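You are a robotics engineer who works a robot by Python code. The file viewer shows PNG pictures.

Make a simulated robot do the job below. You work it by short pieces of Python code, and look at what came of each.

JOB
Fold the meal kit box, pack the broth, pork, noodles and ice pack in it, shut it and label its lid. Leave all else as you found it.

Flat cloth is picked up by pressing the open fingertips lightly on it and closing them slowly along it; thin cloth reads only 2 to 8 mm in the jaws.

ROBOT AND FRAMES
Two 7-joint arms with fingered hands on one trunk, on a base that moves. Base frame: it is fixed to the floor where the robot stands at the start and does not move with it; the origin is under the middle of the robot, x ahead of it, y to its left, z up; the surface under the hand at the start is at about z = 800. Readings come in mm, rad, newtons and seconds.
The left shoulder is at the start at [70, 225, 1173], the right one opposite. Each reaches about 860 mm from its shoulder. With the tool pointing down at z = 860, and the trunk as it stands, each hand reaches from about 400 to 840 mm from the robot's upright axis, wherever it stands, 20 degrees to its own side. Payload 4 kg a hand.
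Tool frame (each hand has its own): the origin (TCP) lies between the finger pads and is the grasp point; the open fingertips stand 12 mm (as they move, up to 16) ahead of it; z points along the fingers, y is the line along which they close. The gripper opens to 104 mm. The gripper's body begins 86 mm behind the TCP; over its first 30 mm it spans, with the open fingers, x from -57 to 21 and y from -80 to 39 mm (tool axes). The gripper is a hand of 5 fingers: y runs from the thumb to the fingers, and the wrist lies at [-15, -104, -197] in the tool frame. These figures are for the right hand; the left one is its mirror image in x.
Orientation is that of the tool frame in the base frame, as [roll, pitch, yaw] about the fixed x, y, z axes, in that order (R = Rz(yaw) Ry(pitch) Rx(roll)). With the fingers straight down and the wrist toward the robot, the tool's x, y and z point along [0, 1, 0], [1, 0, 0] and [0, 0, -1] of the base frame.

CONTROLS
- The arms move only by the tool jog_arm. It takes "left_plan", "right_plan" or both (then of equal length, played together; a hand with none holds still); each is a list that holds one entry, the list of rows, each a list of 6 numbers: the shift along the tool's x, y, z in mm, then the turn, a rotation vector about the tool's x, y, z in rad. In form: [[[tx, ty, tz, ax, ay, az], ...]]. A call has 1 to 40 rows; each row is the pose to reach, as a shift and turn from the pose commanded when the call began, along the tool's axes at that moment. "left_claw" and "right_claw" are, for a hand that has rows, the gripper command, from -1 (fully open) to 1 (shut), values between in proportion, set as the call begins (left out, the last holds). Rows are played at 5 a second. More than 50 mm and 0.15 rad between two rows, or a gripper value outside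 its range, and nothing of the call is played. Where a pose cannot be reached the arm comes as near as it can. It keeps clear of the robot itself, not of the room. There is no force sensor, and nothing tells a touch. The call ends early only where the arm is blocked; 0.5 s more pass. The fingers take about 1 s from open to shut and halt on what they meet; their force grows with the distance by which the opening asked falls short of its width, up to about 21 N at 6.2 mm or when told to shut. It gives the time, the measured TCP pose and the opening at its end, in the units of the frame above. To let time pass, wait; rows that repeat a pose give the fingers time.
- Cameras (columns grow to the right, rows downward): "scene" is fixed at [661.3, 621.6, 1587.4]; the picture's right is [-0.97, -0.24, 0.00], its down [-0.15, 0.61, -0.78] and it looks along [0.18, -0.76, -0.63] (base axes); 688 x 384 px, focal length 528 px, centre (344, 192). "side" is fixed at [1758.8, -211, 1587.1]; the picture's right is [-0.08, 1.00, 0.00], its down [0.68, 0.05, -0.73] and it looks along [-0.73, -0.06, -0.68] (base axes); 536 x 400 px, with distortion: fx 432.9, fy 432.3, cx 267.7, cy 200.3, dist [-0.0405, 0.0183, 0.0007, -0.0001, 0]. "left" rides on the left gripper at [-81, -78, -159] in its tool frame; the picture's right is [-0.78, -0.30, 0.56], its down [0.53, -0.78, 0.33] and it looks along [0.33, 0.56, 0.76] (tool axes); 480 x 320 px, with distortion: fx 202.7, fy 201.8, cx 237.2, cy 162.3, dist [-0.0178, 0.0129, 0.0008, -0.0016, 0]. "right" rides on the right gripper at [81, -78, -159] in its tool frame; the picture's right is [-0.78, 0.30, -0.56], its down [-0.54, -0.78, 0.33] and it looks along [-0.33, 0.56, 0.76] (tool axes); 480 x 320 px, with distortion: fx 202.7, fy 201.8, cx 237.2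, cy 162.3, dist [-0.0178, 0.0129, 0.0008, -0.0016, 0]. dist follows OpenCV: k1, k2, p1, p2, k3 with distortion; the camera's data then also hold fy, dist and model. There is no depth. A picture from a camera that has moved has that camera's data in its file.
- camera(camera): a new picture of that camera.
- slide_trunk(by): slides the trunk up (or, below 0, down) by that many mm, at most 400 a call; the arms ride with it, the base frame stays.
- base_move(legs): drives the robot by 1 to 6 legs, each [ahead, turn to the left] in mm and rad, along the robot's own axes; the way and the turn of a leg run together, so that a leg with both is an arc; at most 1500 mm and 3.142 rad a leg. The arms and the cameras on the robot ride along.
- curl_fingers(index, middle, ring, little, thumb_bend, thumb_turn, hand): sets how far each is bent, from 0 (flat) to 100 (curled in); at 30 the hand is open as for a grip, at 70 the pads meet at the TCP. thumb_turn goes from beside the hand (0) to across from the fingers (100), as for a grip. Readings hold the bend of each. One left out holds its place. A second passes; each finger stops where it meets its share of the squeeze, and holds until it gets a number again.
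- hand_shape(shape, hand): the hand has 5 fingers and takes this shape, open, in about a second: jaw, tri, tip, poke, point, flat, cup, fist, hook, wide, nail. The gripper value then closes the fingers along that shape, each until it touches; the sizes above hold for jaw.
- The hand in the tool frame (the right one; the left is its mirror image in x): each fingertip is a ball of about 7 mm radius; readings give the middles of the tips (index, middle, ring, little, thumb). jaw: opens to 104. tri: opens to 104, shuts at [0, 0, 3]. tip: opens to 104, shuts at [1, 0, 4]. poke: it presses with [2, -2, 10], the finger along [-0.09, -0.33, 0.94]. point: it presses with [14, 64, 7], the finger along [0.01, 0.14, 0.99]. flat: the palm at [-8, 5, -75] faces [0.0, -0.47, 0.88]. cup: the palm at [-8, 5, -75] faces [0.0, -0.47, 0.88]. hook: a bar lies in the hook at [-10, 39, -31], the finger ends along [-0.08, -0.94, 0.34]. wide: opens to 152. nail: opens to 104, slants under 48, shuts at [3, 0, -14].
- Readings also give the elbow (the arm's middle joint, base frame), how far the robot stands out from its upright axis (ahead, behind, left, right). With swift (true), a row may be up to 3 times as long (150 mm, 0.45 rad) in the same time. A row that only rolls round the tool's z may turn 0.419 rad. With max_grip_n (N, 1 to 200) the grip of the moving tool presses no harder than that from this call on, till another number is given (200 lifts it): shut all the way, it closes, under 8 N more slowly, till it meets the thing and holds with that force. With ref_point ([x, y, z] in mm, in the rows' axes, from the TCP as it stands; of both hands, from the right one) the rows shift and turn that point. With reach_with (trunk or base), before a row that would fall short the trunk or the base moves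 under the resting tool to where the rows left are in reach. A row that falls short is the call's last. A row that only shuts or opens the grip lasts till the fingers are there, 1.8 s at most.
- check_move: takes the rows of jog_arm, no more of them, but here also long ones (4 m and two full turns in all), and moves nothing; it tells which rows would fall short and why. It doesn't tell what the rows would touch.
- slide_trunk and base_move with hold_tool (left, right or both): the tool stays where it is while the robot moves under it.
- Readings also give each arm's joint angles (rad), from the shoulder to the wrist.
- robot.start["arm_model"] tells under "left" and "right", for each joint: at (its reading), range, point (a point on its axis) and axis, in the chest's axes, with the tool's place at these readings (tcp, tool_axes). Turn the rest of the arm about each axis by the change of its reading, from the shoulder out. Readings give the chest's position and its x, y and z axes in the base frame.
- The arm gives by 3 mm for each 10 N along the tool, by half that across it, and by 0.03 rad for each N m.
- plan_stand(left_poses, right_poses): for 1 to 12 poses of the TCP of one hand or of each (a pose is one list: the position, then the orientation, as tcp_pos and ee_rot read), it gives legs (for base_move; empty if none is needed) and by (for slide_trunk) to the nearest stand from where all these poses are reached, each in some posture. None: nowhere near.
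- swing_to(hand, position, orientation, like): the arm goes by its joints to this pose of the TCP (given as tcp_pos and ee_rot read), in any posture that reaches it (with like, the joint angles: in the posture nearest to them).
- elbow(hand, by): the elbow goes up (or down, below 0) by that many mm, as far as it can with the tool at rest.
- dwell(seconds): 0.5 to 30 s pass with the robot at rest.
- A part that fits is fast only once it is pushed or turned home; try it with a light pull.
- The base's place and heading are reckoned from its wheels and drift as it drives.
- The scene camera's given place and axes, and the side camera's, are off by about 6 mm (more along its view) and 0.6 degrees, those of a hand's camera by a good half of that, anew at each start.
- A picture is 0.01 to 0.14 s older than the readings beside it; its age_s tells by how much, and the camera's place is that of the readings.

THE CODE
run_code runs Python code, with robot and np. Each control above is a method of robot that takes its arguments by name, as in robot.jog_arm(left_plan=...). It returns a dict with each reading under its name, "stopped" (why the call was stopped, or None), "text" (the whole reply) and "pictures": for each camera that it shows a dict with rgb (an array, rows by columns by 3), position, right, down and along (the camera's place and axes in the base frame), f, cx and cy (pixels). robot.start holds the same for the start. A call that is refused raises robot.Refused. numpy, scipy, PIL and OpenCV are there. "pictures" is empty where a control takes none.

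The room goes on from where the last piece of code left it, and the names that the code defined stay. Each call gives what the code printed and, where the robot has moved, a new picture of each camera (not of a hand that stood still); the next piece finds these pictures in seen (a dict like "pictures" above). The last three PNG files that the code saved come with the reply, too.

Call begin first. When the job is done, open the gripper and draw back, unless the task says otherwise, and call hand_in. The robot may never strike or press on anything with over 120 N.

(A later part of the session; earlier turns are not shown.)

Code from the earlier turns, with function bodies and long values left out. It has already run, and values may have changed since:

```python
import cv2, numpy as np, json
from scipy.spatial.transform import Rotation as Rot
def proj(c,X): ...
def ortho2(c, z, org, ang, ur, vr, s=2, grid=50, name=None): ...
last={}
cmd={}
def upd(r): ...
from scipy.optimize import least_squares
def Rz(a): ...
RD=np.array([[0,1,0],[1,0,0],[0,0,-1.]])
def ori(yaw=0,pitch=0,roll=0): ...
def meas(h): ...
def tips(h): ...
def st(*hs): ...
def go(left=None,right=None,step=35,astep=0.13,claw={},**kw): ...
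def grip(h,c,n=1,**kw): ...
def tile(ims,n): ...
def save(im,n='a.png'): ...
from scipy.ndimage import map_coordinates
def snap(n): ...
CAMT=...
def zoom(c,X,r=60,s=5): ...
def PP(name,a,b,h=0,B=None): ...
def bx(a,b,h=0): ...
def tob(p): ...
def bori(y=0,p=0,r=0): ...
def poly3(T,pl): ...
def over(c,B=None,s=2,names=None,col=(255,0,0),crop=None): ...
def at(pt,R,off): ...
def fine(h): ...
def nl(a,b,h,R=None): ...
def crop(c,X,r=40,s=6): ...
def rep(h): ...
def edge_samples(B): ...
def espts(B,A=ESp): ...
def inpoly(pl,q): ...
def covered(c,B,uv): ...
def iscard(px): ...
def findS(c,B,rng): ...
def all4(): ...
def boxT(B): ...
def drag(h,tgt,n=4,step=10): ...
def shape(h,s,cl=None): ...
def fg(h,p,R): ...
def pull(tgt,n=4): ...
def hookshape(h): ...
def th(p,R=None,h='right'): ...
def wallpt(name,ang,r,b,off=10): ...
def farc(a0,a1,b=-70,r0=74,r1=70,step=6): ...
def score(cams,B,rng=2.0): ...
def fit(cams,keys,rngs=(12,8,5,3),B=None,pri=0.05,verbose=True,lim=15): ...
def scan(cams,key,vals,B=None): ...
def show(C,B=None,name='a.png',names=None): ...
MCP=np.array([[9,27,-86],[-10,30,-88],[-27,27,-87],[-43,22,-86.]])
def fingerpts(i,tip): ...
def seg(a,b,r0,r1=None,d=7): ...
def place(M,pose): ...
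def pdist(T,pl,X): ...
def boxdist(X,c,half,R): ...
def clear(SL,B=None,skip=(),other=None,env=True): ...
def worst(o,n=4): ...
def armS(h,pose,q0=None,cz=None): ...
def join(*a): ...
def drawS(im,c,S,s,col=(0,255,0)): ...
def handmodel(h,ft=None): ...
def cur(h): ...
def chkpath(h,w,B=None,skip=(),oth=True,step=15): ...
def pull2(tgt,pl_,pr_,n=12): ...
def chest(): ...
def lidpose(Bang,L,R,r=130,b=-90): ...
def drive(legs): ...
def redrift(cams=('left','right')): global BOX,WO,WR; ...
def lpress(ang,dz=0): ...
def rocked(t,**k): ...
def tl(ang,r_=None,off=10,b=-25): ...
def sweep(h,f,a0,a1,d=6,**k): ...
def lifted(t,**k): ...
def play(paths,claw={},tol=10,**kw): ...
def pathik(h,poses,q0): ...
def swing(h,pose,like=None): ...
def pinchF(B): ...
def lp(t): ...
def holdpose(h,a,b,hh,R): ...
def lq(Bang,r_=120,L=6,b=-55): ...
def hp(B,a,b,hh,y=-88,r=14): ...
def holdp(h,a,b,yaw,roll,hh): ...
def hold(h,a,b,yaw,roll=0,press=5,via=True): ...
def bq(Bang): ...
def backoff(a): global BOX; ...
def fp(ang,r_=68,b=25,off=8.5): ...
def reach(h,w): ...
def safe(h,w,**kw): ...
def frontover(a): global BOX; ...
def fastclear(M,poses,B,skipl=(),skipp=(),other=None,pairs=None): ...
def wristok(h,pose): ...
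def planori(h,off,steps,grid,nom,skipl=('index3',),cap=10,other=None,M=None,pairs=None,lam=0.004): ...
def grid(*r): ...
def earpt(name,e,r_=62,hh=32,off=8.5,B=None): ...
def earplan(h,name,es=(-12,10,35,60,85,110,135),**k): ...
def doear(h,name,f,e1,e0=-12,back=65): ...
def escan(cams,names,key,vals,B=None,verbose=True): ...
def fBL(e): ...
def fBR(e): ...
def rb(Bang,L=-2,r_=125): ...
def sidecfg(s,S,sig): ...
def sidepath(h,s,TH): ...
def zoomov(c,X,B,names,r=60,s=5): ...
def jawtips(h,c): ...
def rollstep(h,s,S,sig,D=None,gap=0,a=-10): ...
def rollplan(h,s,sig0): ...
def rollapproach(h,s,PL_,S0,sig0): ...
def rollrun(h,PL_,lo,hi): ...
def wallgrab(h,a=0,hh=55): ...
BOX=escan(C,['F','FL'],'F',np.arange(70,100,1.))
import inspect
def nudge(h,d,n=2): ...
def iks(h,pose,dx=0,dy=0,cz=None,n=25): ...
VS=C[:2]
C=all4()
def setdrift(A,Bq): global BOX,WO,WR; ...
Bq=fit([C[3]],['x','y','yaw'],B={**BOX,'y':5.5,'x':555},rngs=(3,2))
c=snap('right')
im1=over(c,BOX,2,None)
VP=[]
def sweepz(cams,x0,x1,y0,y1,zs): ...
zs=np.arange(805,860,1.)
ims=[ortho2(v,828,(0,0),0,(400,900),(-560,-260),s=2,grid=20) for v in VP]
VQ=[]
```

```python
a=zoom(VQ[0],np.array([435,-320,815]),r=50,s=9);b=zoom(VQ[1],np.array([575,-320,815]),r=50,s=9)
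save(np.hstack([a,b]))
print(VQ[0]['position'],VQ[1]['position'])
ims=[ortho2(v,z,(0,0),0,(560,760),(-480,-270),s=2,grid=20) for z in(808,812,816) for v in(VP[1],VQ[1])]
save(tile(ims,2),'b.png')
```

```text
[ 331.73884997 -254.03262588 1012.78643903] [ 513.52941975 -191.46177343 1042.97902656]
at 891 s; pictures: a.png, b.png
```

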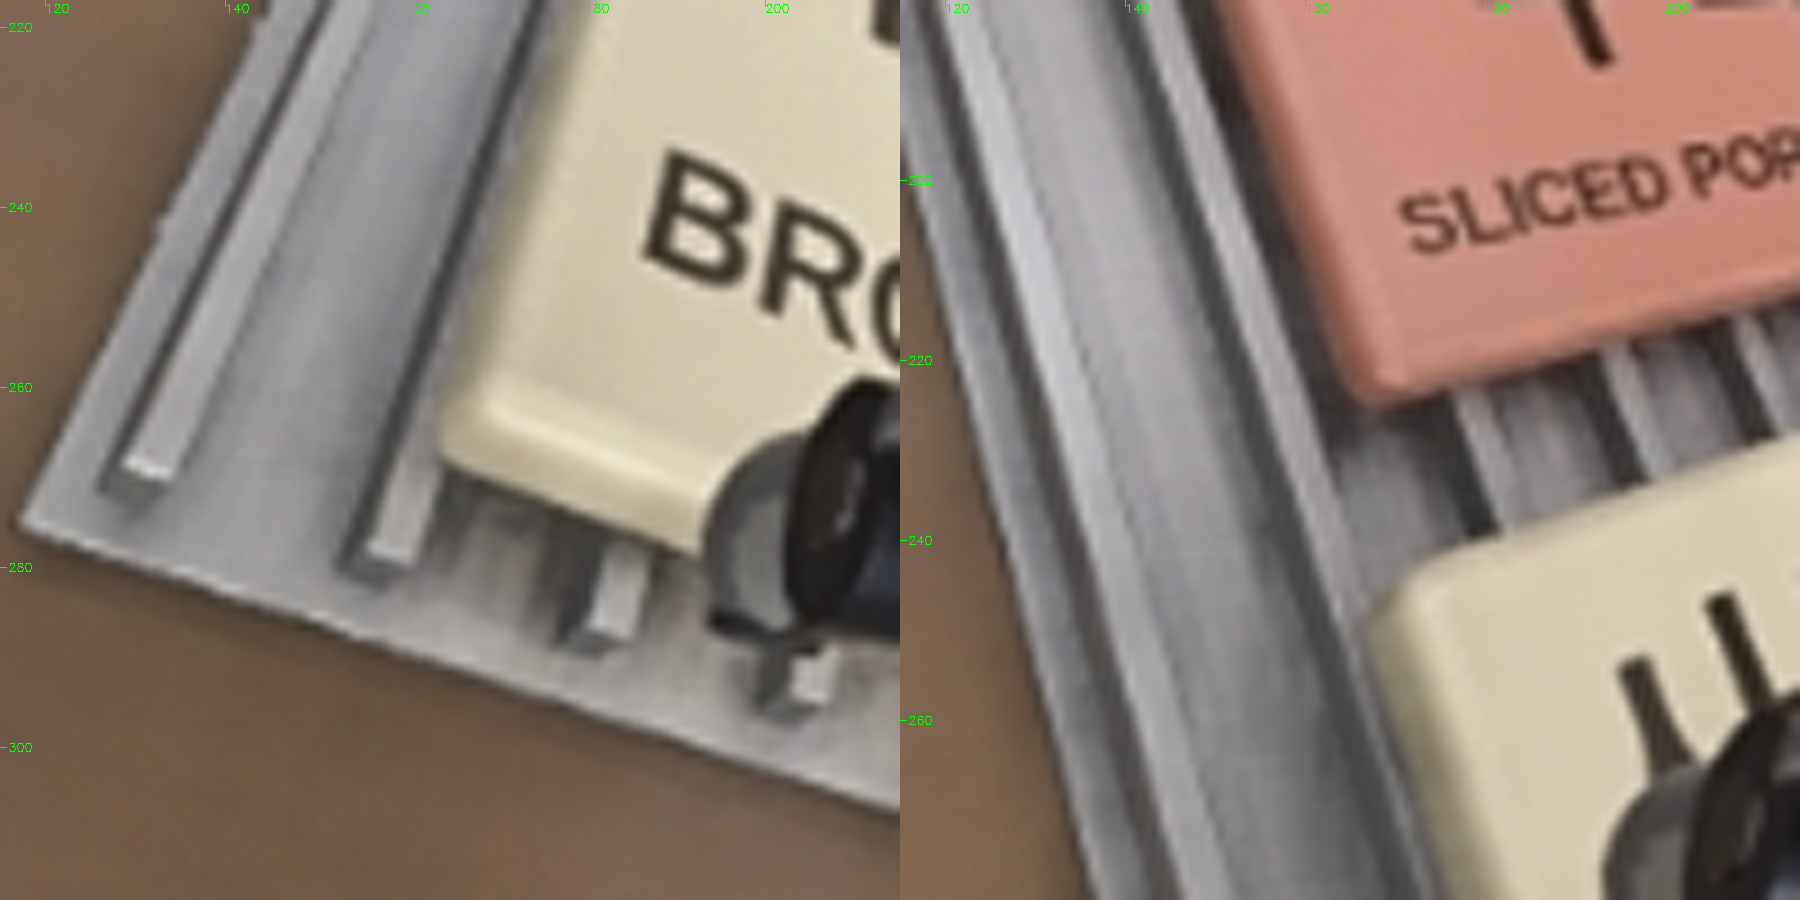

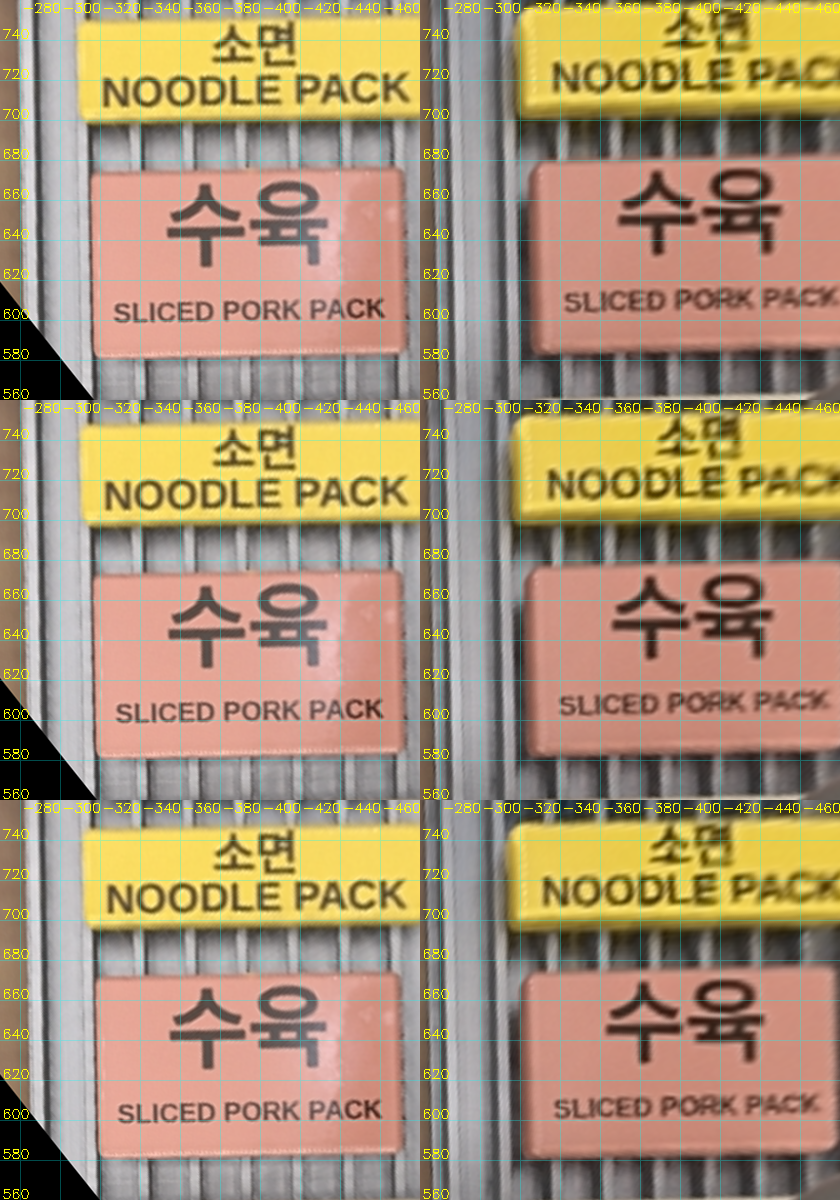

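```python
PK={'broth':dict(c=np.array([498.5,-407.5]),w=121,l=185,top=831,yaw=1.2),
    'pork':dict(c=np.array([626,-394.]),w=86,l=146,top=827.5,yaw=1.2),
    'nood':dict(c=np.array([718.5,-398.]),w=45,l=164,top=827.5,yaw=1.2),
    'ice':dict(c=np.array([807,-391.]),w=84,l=146,top=829,yaw=1.0)}
def packpts(P,z=None):
    R=Rz(P['yaw']);w,l=P['w']/2,P['l']/2;z=P['top']-3 if z is None else z
    k=np.array([[-w,-l],[w,-l],[w,l],[-w,l],[-w,-l]]);pts=np.vstack([np.linspace(k[i],k[i+1],25) for i in range(4)])
    return np.c_[pts,np.zeros(len(pts))]@R.T+np.r_[P['c'],z]
def dots(c,Xs,s=2,col=(255,0,0)):
    im=np.ascontiguousarray(cv2.resize(c['rgb'],None,fx=s,fy=s,interpolation=cv2.INTER_CUBIC))
    for u in proj(c,np.vstack(Xs)):
        if np.all(np.isfinite(u)) and abs(u).max()<2000: cv2.circle(im,(int(round(u[0]*s-.5)),int(round(u[1]*s-.5))),1,col,-1)
    return im
R=ori(1.2,0,0)
safe('right',[(np.array([520,-380,930.]),R),(np.array([497.5,-404,870.]),R)],claw={'right':-0.74},m=5)
grip('right',-0.74,2);fine('right')
go(right=(np.array([497.5,-404,845.]),R));fine('right')
print(last['right_grip_width'],tips('right').round(1).tolist());st('right')
c=snap('right');save(dots(c,[packpts(P) for P in PK.values()]+[tips('right')],3))
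```

```text
133.0 [[570.6, -395.4, 851.6], [571.8, -413.0, 851.6], [572.2, -430.2, 854.0], [569.0, -445.0, 874.7], [424.1, -405.7, 853.3]]
right p [ 497.9 -403.9  846.2] ori [ 1.4 -0.1 -0.4] err [0.4 0.1 1.2] [-0.4  0.1  0.2] w 133.0 q [ 1.06  1.71 -1.56  2.09  0.91 -0.54  0.71]
at 896 s; pictures: scene, right, side, a.png
```

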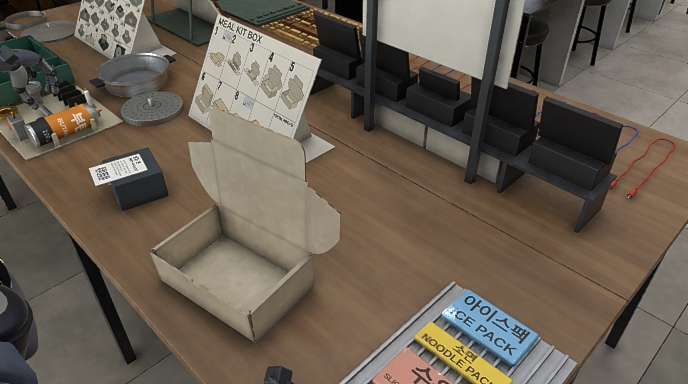

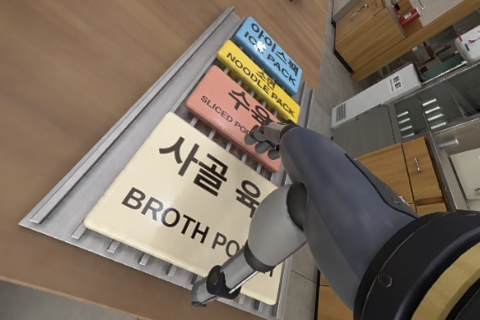

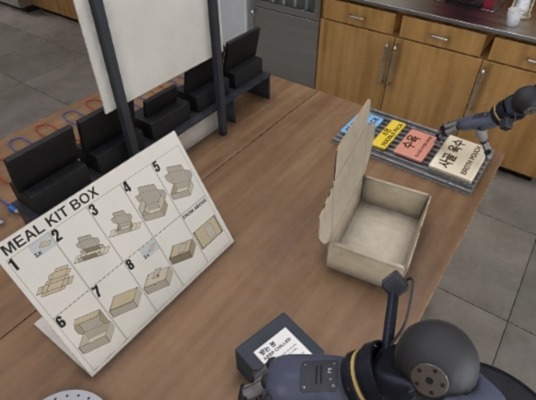

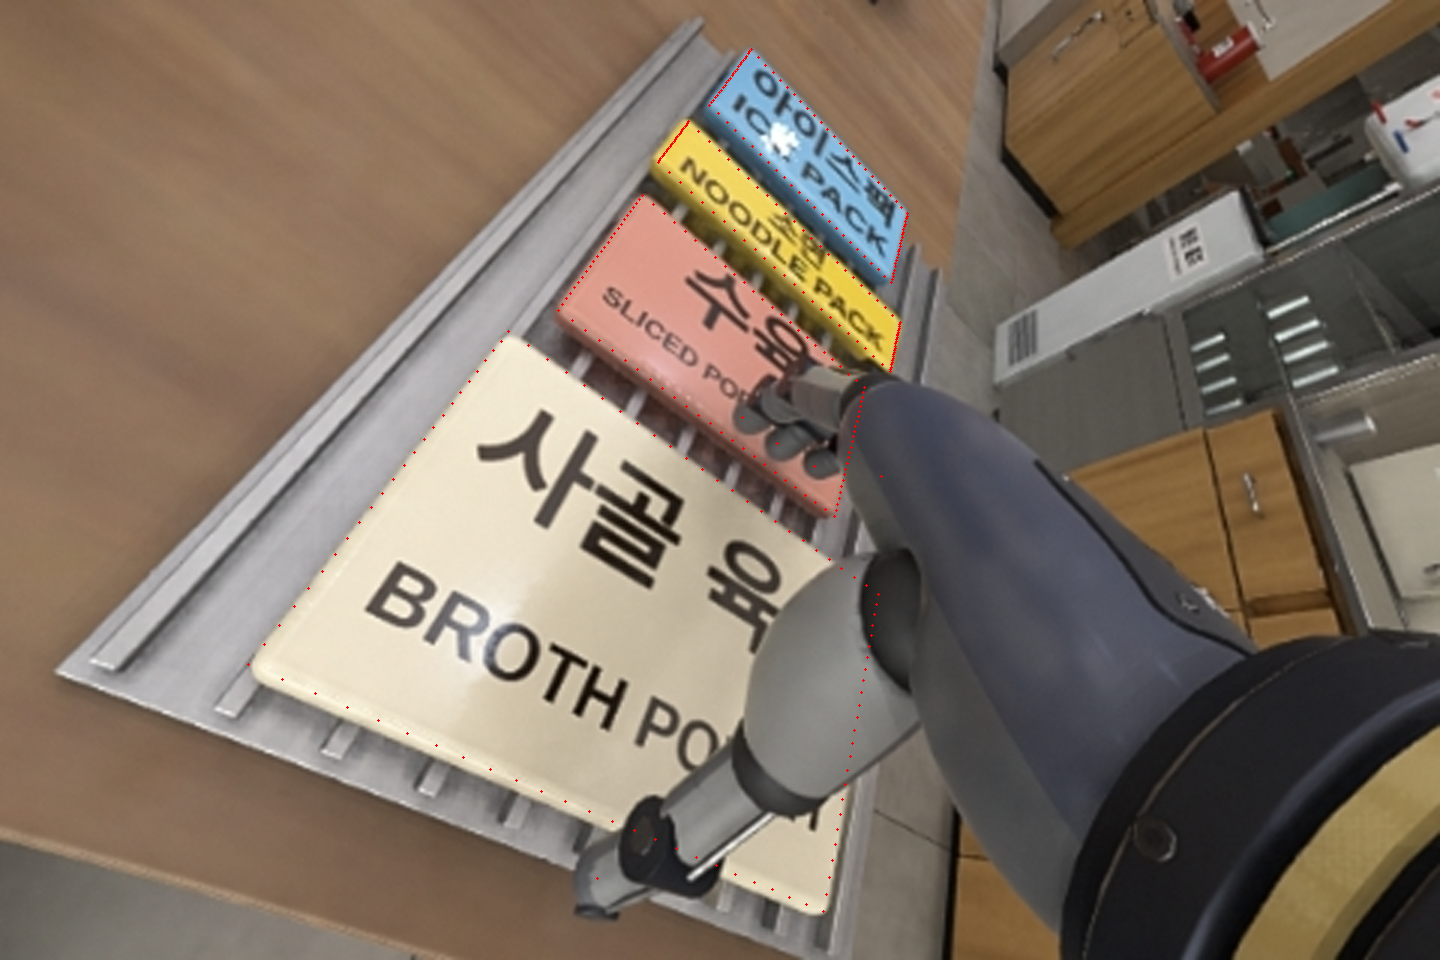

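```python
go(right=(np.array([497.5,-404,819.5]),R),step=10,floor=795);print(rep('right'),tips('right').round(1).tolist())
grip('right',-0.6,3);print(last['right_grip_width'],rep('right'))
grip('right',0.2,4);print(last['right_grip_width'],rep('right'),tips('right').round(1).tolist())
go(right=(np.array([497.5,-404,831]),R),step=4);print(last['right_grip_width'],rep('right'),tips('right').round(1).tolist())
c=snap('right');save(dots(c,[packpts(P) for P in PK.values()]+[packpts(PK['broth'],828+11.5)],3))
```

```text
[ 2.  -0.1  2. ] [[572.2, -395.3, 826.9], [573.3, -412.9, 826.9], [573.7, -430.1, 829.3], [570.5, -444.9, 850.0], [425.6, -405.6, 828.6]]
123.1 [1.9 0.1 2.2]
117.0 [ 0.5 -0.8  4.2] [[563.1, -398.0, 825.0], [563.5, -413.9, 823.4], [563.8, -430.1, 827.5], [556.4, -446.8, 844.0], [434.8, -406.8, 825.4]]
113.4 [-0.4 -0.5  2.5] [[562.8, -397.4, 834.6], [562.5, -413.7, 833.0], [563.2, -429.5, 837.1], [555.4, -446.7, 853.7], [435.7, -406.2, 833.8]]
at 902 s; pictures: scene, right, side, a.png
```

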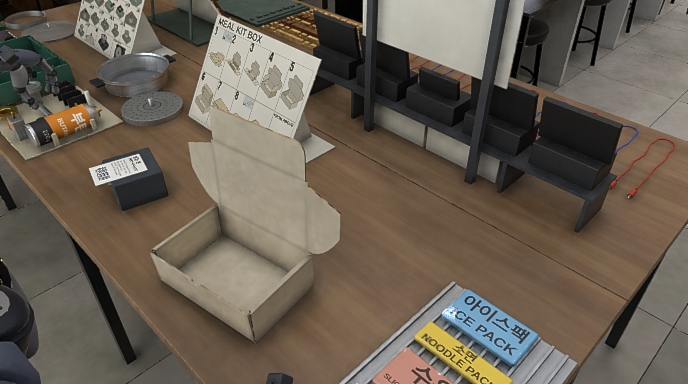

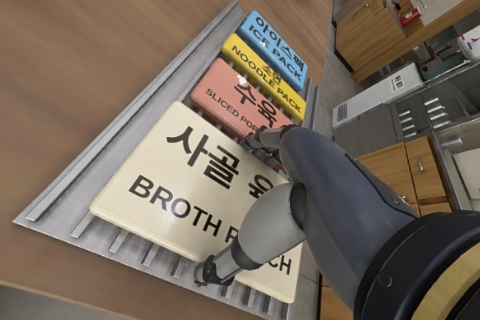

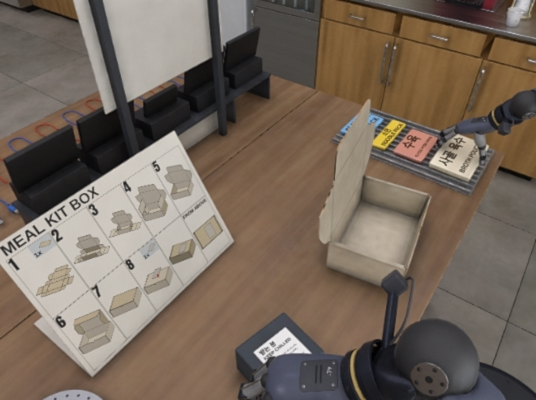

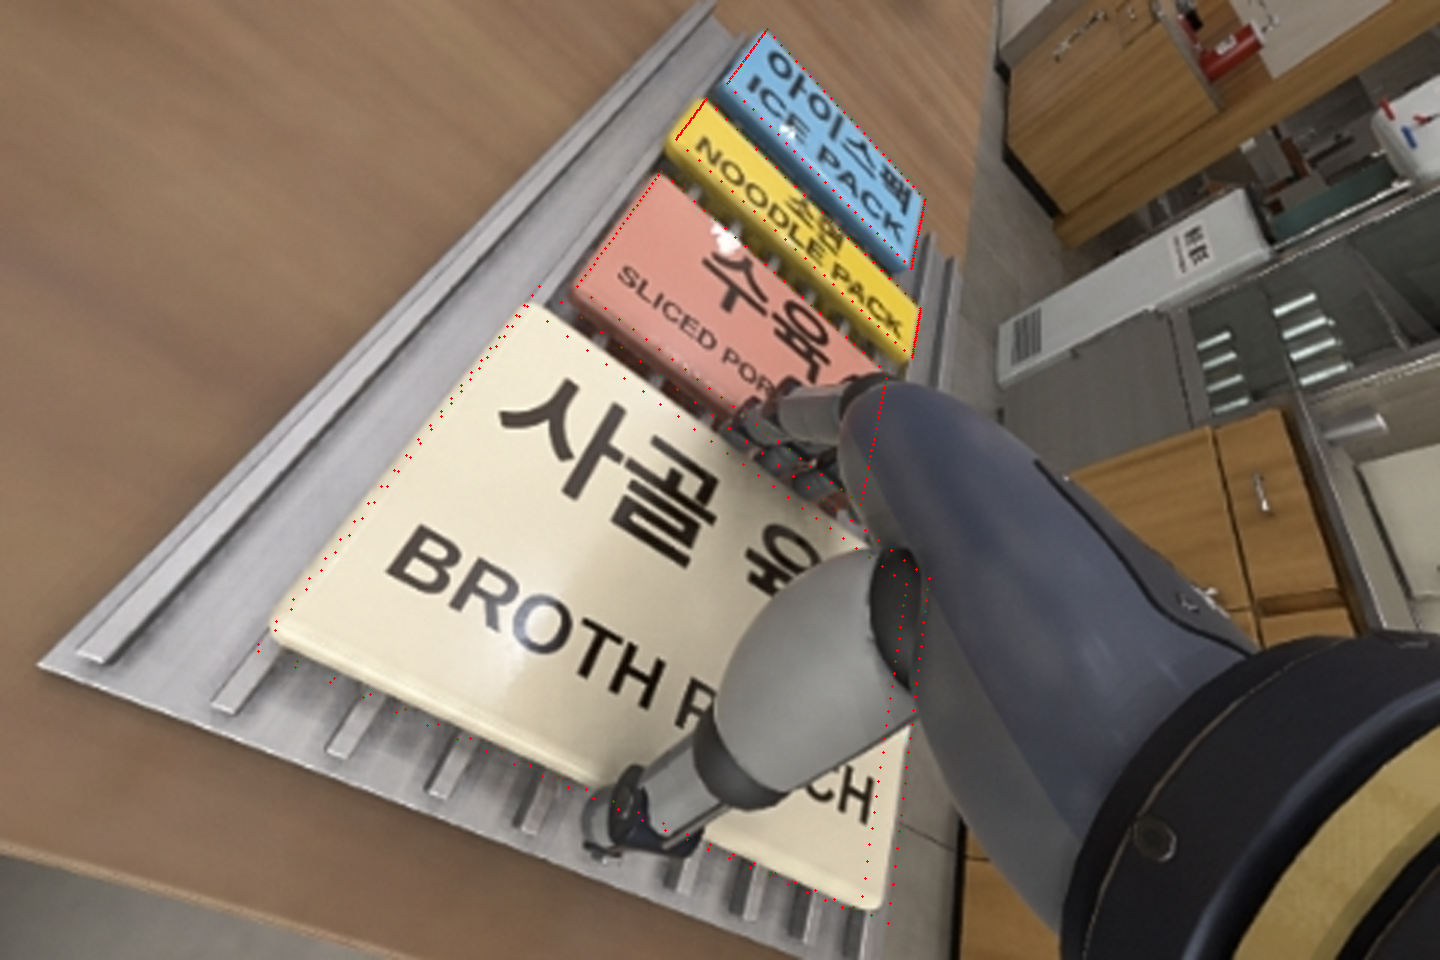

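```python
def mktemplate(nm,c,res=1.5):
    P=PK[nm];w,l=P['w']/2-5,P['l']/2-5
    U,V=np.meshgrid(np.arange(-w,w,res),np.arange(-l,l,res),indexing='ij');L=np.stack([U,V,0*U],-1)
    P['R']=Rz(P['yaw']);P['p']=np.r_[P['c'],P['top']]
    P['L']=L;P['tpl']=samp(c,L@P['R'].T+P['p'])[0]
def samp(c,X):
    uv=np.nan_to_num(proj(c,X),nan=-10);H,W_=c['rgb'].shape[:2]
    im=np.stack([map_coordinates(c['rgb'][...,k].astype('f4'),[uv[...,1]-.5,uv[...,0]-.5],order=1,mode='nearest') for k in range(3)],-1)
    return im,(uv[...,0]>1)&(uv[...,0]<W_-1)&(uv[...,1]>1)&(uv[...,1]<H-1)
def feat(im,s):
    g=np.log(im.mean(-1)+10).astype('f4');return cv2.GaussianBlur(g,(0,0),s)-cv2.GaussianBlur(g,(0,0),s*3+2)
def track(nm,cams,p,R,dof=6,sig=(5,3,1.5,0.8),verbose=True):
    P=PK[nm];x=np.zeros(dof);col=np.median(P['tpl'].reshape(-1,3),0);col=col/col.sum()
    def pose(x):
        if dof==6: return p+x[:3],Rot.from_rotvec(x[3:]/60).as_matrix()@R
        if dof==4: return p+x[:3],Rot.from_rotvec([0,0,x[3]/60]).as_matrix()@R
        return p+np.r_[x[:2],0],Rot.from_rotvec([0,0,x[2]/60]).as_matrix()@R
    for s in sig:
        t=feat(P['tpl'],s);Ms=[]
        for c in cams:
            q,Q=pose(x);im,ok=samp(c,P['L']@Q.T+q);br=im.sum(-1);ch=im/br[...,None].clip(1)
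            good=((np.abs(ch-col).sum(-1)<0.13)&(br>0.6*np.percentile(br,85))&ok).astype('u1')
            good=cv2.morphologyEx(good,cv2.MORPH_CLOSE,np.ones((7,7),'u1'));Ms.append(cv2.erode(good,np.ones((5,5),'u1'))>0)
        def f(x):
            q,Q=pose(x);X=P['L']@Q.T+q
            return np.concatenate([(feat(samp(c,X)[0],s)-t)[m]/t.std() for c,m in zip(cams,Ms)]+[x*0.02])
        o=least_squares(f,x+1e-3,diff_step=None,x_scale=1,loss='cauchy',f_scale=0.5,max_nfev=25,jac=lambda x:np.stack([(f(x+e*.3)-f(x-e*.3))/.6 for e in np.eye(dof)],1));x=o.x
    q,Q=pose(x)
    if verbose: print(nm,q.round(1),'rpy',Rot.from_matrix(Q).as_euler('xyz',degrees=True).round(1),'res',np.median(abs(o.fun)).round(2),[int(m.sum()) for m in Ms])
    return q,Q
def packout(nm,p,R,d=3):
    P=PK[nm];return packpts({**P,'c':np.zeros(2),'yaw':0},-d)@R.T+p
mktemplate('broth',VP[0]);mktemplate('pork',VP[1]);mktemplate('nood',VP[2]);mktemplate('ice',VP[2])
P=PK['broth'];q,Q=track('broth',[c],P['p']+[0,0,5],P['R'])
track('pork',[c],PK['pork']['p'],PK['pork']['R'],dof=3)
save(dots(c,[packout('broth',q,Q)],2))
```

```text
broth [ 501.2 -407.4  834.2] rpy [-1.8  2.8  0.1] res 0.15 [6005]
pork [ 622.  -391.7  827.5] rpy [0.  0.  1.2] res 0.14 [3390]
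at 902 s; pictures: a.png
```

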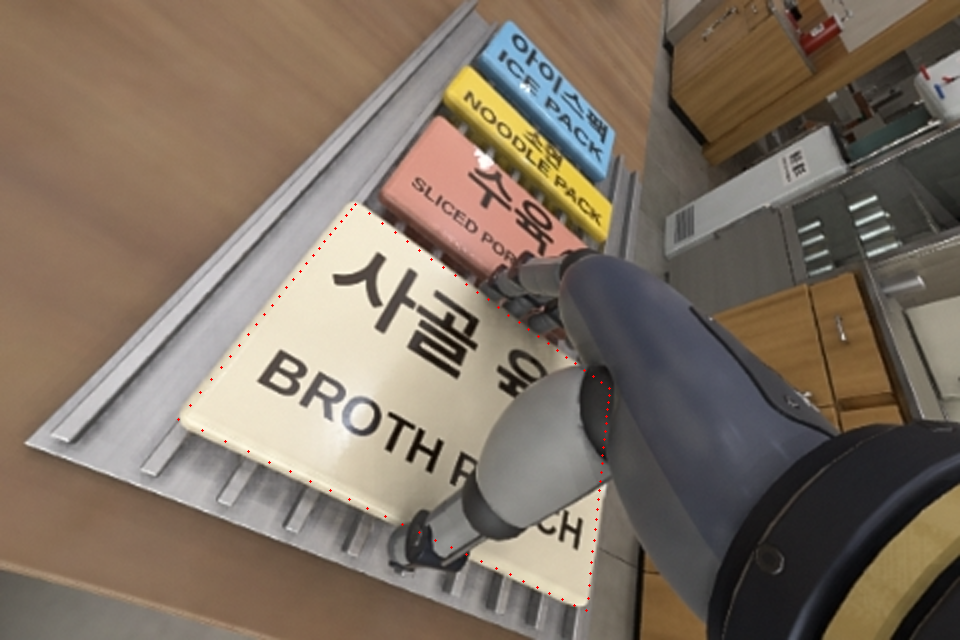

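```python
go(right=(np.array([497.5,-404,824]),R),step=4,floor=795)
grip('right',-0.74,3)
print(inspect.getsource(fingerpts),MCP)
for t in([6.7,68,-1],[6,59,3],[6,50,5],[6,30,6]):
    pp=np.array(fingerpts(0,np.array(t,float)));d=pp[3]-pp[2];print(t,pp.round().tolist(),'distal outward angle',np.degrees(np.arctan2(d[1],d[2])).round(1))
C=all4();q,Q=track('broth',[C[3]],q-[0,0,3],Rz(0.5),dof=4)
save(np.hstack([crop(C[1],cmd['right'][0]+[0,0,30],45,10),crop(C[3],tips('right')[1]+[0,0,10],45,10)]))
```

```text
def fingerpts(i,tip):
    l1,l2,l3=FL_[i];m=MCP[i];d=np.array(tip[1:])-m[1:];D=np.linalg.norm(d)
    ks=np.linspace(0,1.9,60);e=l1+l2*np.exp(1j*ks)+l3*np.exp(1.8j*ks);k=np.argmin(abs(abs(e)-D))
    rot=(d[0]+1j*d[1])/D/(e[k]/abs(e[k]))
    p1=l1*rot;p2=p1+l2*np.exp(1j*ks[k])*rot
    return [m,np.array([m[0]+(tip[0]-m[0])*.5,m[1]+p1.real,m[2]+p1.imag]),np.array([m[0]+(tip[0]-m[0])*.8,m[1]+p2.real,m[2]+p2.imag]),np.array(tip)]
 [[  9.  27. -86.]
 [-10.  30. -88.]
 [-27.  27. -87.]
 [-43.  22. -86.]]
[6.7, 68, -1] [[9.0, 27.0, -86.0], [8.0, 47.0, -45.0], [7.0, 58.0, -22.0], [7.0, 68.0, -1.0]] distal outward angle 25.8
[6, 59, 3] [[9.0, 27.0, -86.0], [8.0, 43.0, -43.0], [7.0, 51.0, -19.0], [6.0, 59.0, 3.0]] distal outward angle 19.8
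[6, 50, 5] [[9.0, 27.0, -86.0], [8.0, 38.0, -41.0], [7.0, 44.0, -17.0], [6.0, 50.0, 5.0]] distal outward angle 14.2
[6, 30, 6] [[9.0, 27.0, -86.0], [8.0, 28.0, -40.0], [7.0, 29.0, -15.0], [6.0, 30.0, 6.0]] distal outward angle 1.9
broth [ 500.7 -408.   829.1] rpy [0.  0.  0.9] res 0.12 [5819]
at 904 s; pictures: scene, right, side, a.png
```

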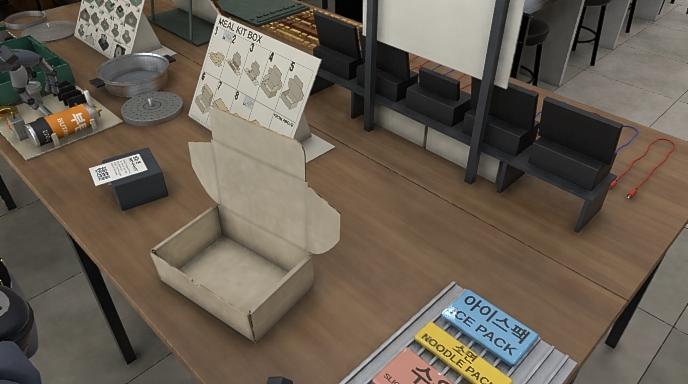

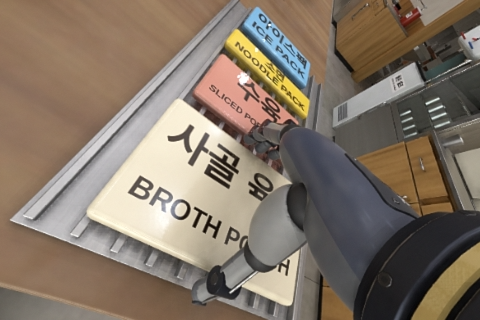

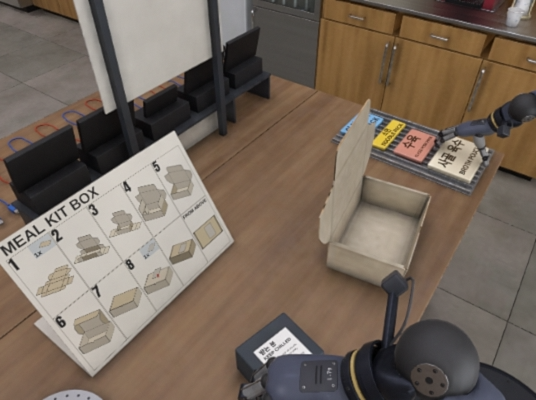

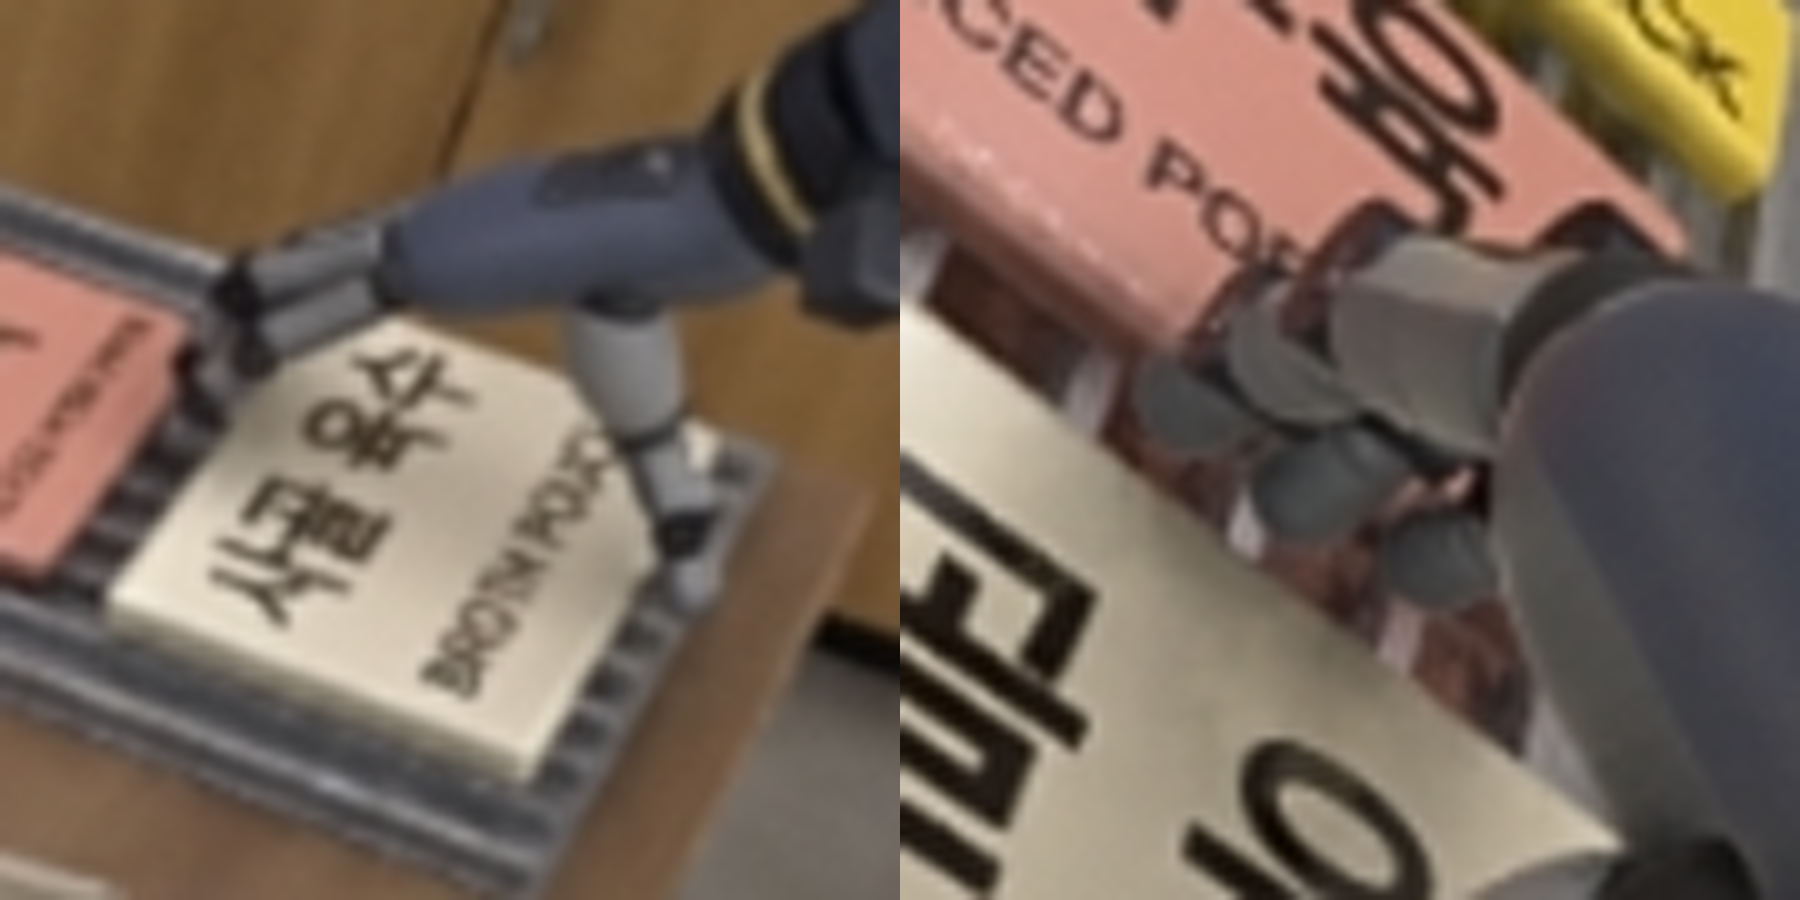

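```python
R=ori(0.9,0,0)
for z in(819,816,813.5):
    go(right=(np.array([497.5,-404,z]),R),step=10,floor=795);print(z,rep('right'),tips('right')[[0,1,2,4]].round(1).tolist())
grip('right',-0.6,3);print(last['right_grip_width'],rep('right'))
grip('right',0.2,4);print(last['right_grip_width'],rep('right'),tips('right')[[0,1,2,4]].round(1).tolist())
c=snap('right');q,Q=track('broth',[c],q,Q)
go(right=(np.array([497.5,-404,830]),R),step=4);print(last['right_grip_width'],rep('right'),tips('right')[[0,1,2,4]].round(1).tolist())
c=snap('right');q,Q=track('broth',[c],q+[0,0,8],Q);print(meas('right')[0])
save(dots(c,[packout('broth',q,Q)],2))
```

```text
819 [0.6 0.1 3.2] [[570.3, -396.4, 827.6], [571.5, -412.7, 828.0], [573.1, -428.7, 832.1], [425.1, -405.9, 829.3]]
816 [ 0.  -0.   1.8] [[569.8, -396.7, 823.0], [571.0, -413.1, 823.4], [572.5, -429.0, 827.5], [424.6, -405.9, 825.0]]
813.5 [-0.7  0.8  2.6] [[568.9, -395.9, 821.3], [570.1, -412.3, 821.7], [571.7, -428.3, 825.7], [423.7, -405.4, 823.3]]
120.5 [1.  0.7 4.7]
117.4 [-0.5  0.6  4.8] [[561.9, -396.3, 821.0], [562.7, -413.6, 819.5], [562.4, -430.6, 823.6], [433.6, -404.7, 818.4]]
broth [ 503.  -407.2  828.6] rpy [-0.5  3.  -0.2] res 0.15 [5957]
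115.6 [ 0.9 -1.1  1.5] [[565.4, -398.6, 834.0], [563.5, -414.7, 831.1], [564.1, -432.0, 834.6], [436.5, -404.5, 831.5]]
broth [ 501.7 -405.8  840.1] rpy [-0.   4.3 -0.7] res 0.14 [5595]
[ 498.61986596 -404.85974573  831.5       ]
at 910 s; pictures: scene, right, side, a.png
```

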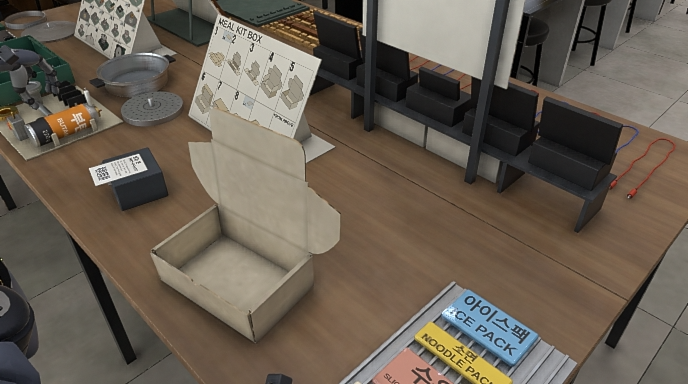

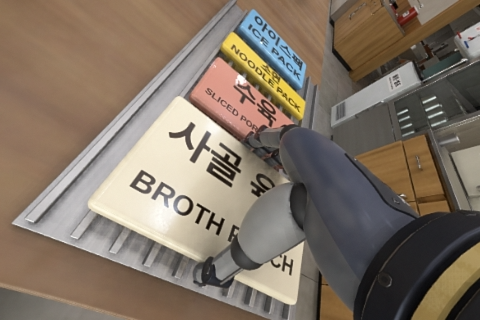

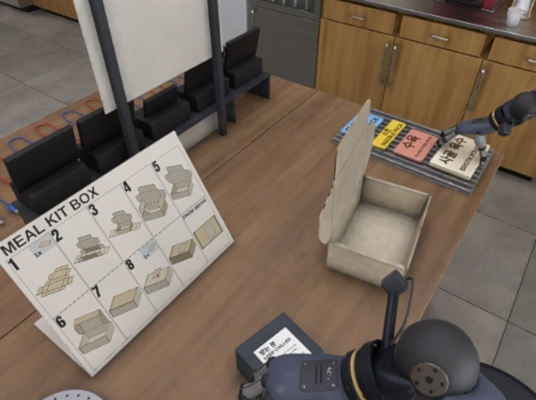

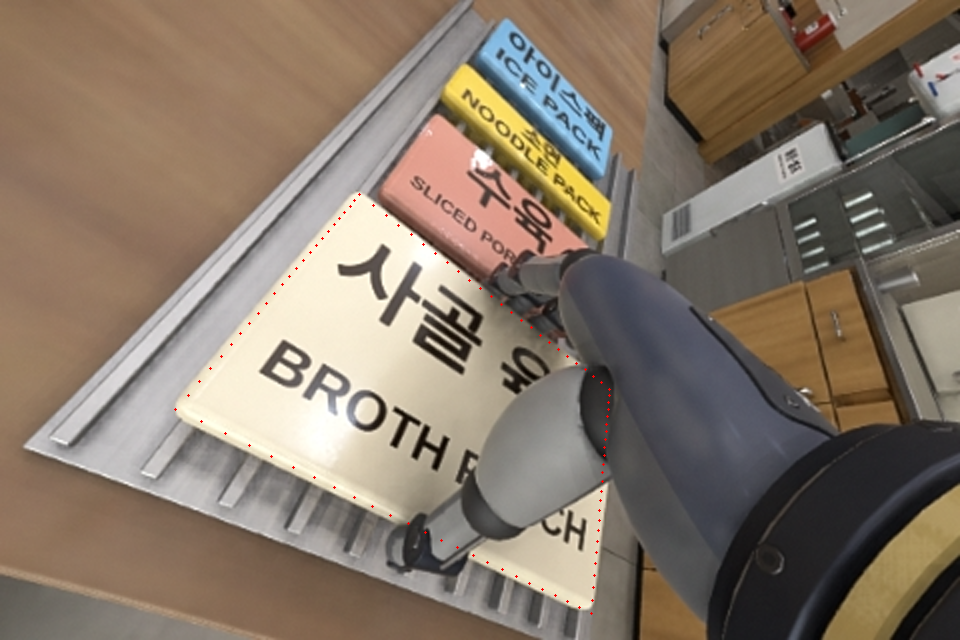

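```python
def inhand(nm,h,rel,verbose=True):
    c=snap(h);p,R=c['tool'];q,Q=track(nm,[c],p+R@rel[0],R@rel[1],sig=(3,1.5,.8),verbose=False)
    r=(R.T@(q-p),R.T@Q)
    if verbose: print('rel',r[0].round(1),Rot.from_matrix(RD@r[1]).as_euler('xyz',degrees=True).round(1),'w',last[h+'_grip_width'])
    return r
p,R_=c['tool'];rel=(R_.T@(q-p),R_.T@Q)
rel=inhand('broth','right',rel)
for i in range(2):
    upd(robot.dwell(seconds=2.5));rel=inhand('broth','right',rel)
go(right=[(np.array([497.5,-404,842]),R),(np.array([497.5,-404,832]),R),(np.array([497.5,-404,842]),R),(np.array([497.5,-404,833]),R)],step=12)
rel=inhand('broth','right',rel);print(last['right_fingertips'])
```

```text
rel [-1.1  3.1 -8.6] [ 0.3  4.6 -1.6] w 115.6
rel [-1.7  2.  -8.2] [ 1.   4.8 -1.2] w 115.6
rel [-1.7  1.9 -8. ] [ 1.8  4.7 -1.3] w 115.1
rel [-3.9  4.3 -7.8] [ 1.8  4.6 -1.3] w 115.1
[[5.4, 65.0, -1.4], [-10.7, 64.3, 0.8], [-27.0, 62.9, -0.9], [-42.8, 57.7, -20.8], [-0.6, -62.9, -1.0]]
at 916 s; pictures: scene, side
```

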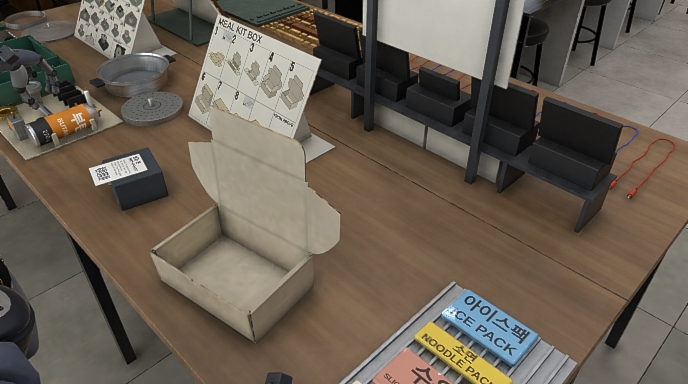

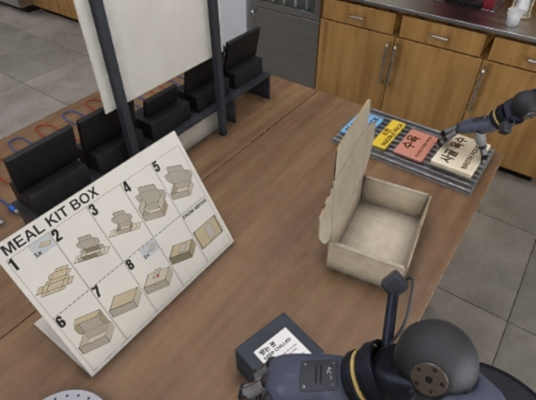

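```python
go(right=[(np.array([496,-391,830]),R),(np.array([496,-391,819]),R)],step=6,floor=795)
grip('right',-0.74,3)
go(right=(np.array([496,-391,838]),R),step=10);fine('right')
c=snap('right');q,Q=track('broth',[c],np.array([498,-394,829.]),Rz(0),dof=4)
print(tips('right').round(1).tolist())
save(ortho2(c,811,(0,0),0,(400,640),(-500,-280),s=4,grid=10))
```

```text
broth [ 497.8 -394.2  828.4] rpy [ 0.   0.  -0.4] res 0.13 [6745]
[[568.0, -383.6, 843.8], [569.4, -401.3, 842.8], [571.5, -417.9, 847.5], [567.3, -434.2, 866.9], [423.9, -393.5, 845.6]]
at 920 s; pictures: scene, right, side, a.png
```

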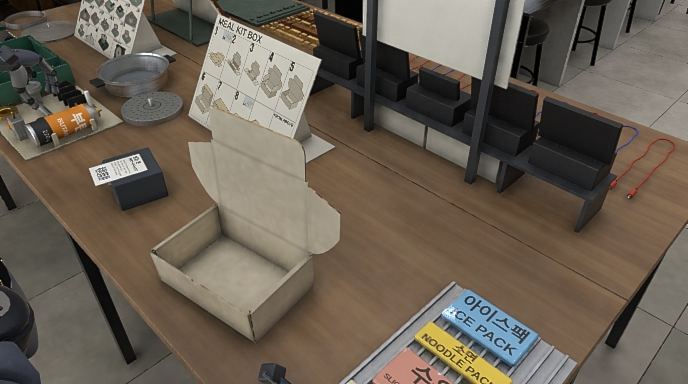

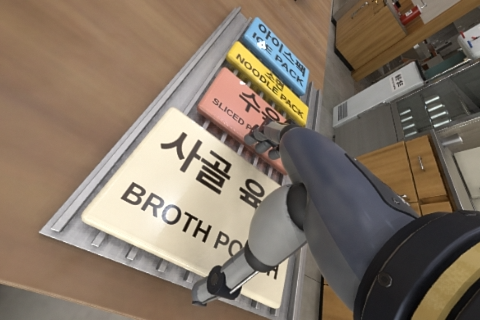

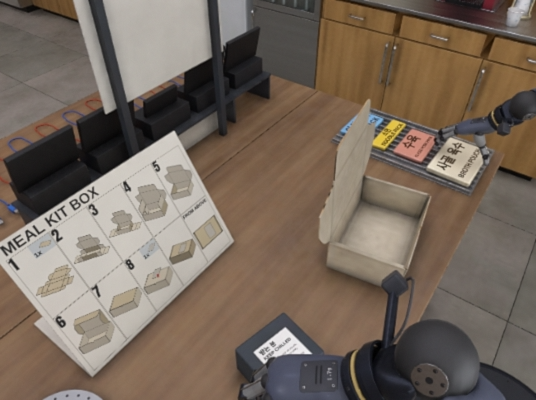

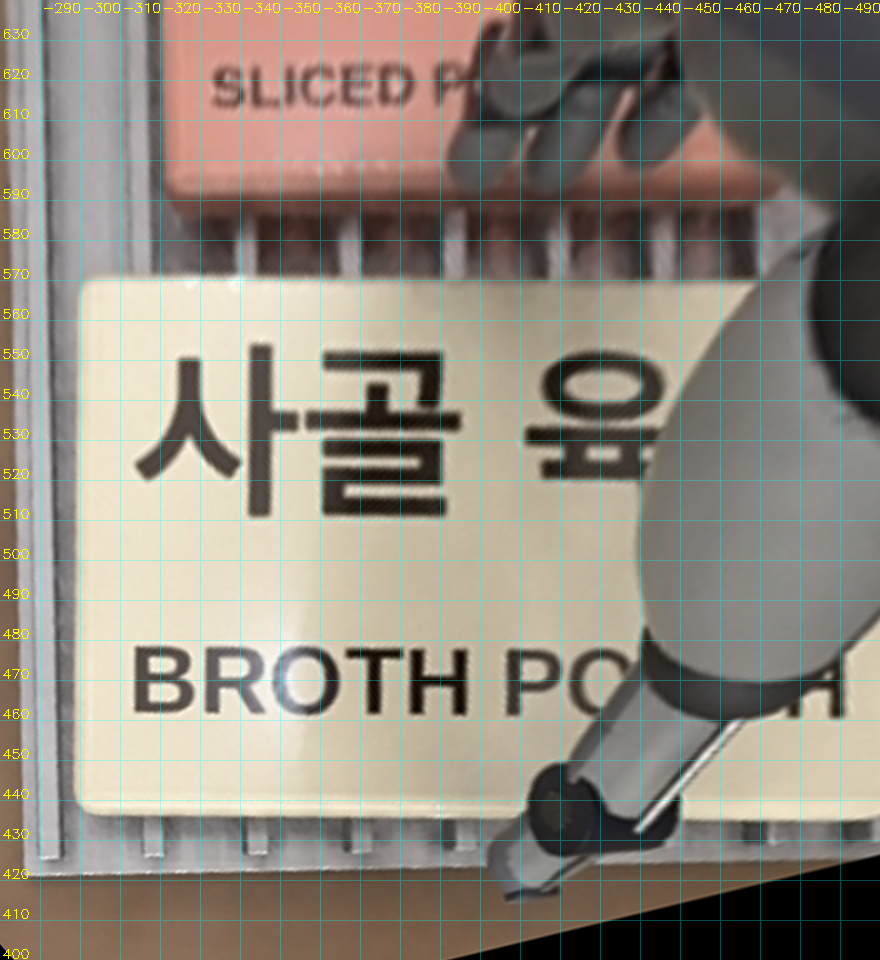

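```python
R=ori(-0.2,-1.5,0)
for z in(822,815,811):
    go(right=(np.array([497,-392,z]),R),step=10,floor=795);print(z,rep('right'),tips('right')[[0,1,2,4]].round(1).tolist())
grip('right',-0.6,3);print(last['right_grip_width'],rep('right'))
grip('right',0.2,4);print(last['right_grip_width'],rep('right'),tips('right')[[0,1,2,4]].round(1).tolist())
c=snap('right');q,Q=track('broth',[c],q,Q);p,R_=c['tool'];rel=(R_.T@(q-p),R_.T@Q);rel=inhand('broth','right',rel)
go(right=(np.array([497,-392,830]),R),step=4);print(last['right_grip_width'],rep('right'),tips('right')[[0,1,2,4]].round(1).tolist())
rel=inhand('broth','right',rel)
upd(robot.dwell(seconds=3));rel=inhand('broth','right',rel);print(last['right_fingertips'])
```

```text
822 [-0.4  0.1 -0.5] [[568.0, -385.7, 825.6], [569.1, -403.4, 824.6], [571.1, -420.0, 829.3], [423.8, -393.3, 830.6]]
815 [ 0.1 -0.8  0. ] [[568.7, -386.5, 819.3], [569.8, -404.2, 818.3], [571.7, -420.8, 823.0], [424.4, -394.0, 823.9]]
811 [-0.7  1.1  1.6] [[569.1, -384.5, 817.6], [568.6, -402.4, 815.9], [570.5, -419.0, 820.6], [421.9, -391.9, 821.9]]
121.7 [1.1 0.8 3.8]
117.2 [1.4 0.9 5.4] [[564.5, -384.5, 817.9], [562.6, -401.5, 813.3], [564.6, -418.8, 818.0], [434.8, -389.9, 818.9]]
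broth [ 501.2 -393.6  828.1] rpy [-0.4  3.  -1.3] res 0.15 [5827]
rel [ -2.7   2.8 -11.8] [-0.3  2.3 -1.4] w 117.2
115.9 [ 0.5 -0.5  1. ] [[563.0, -386.2, 830.6], [561.4, -404.2, 827.9], [561.8, -419.5, 831.2], [433.4, -390.9, 834.5]]
rel [ -1.5   2.6 -11. ] [-0.9  2.4 -1.9] w 115.9
rel [-2.5  2.9 -9. ] [-0.4  2.3 -1.5] w 115.5
[[6.5, 65.3, -1.6], [-11.5, 63.9, 1.1], [-27.9, 63.0, -2.3], [-43.1, 57.9, -19.9], [-0.3, -62.9, -1.2]]
at 929 s; pictures: scene, right, side
```

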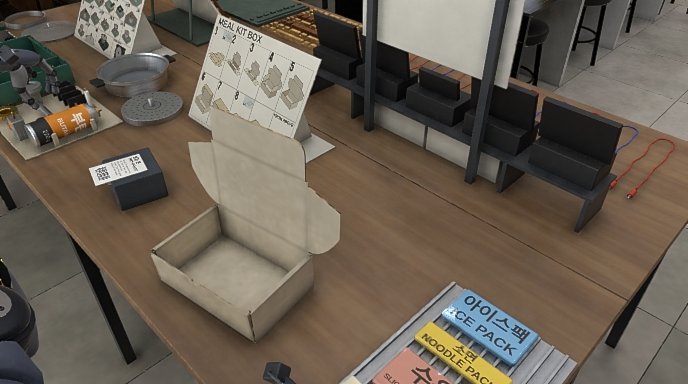

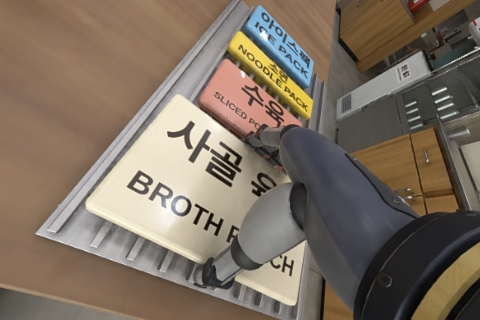

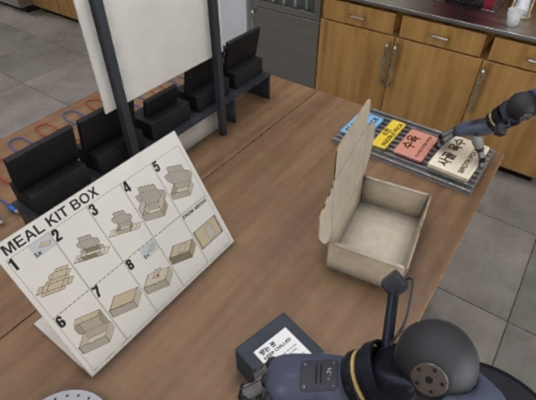

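```python
def camtool(c,h):
    Rc=np.c_[c['right'],c['down'],c['along']]
    pt,Rt=CAMT[h][0],CAMT[h][1]
    return Rc,pt,Rt
print(CAMT['right'])
def camrel(nm,h,rel):
    c=snap(h);p,R=c['tool'];q,Q=track(nm,[c],p+R@rel[0],R@rel[1],sig=(3,1.5,.8),verbose=False)
    Rc=np.c_[c['right'],c['down'],c['along']];print(last['t'],(Rc.T@(q-c['position'])).round(2),Rot.from_matrix(Rc.T@Q).as_rotvec(degrees=True).round(2))
camrel('broth','right',rel)
upd(robot.dwell(seconds=2));camrel('broth','right',rel)
```

```text
(array([  81.,  -78., -159.]), array([[-0.776,  0.297, -0.556],
       [-0.535, -0.777,  0.332],
       [-0.334,  0.555,  0.762]]))
929.3 [  0.04  31.44 183.14] [143.29 -83.75  64.4 ]
931.3 [ -0.07  31.62 183.07] [143.63 -83.72  64.53]
at 931 s; pictures: scene, side
```

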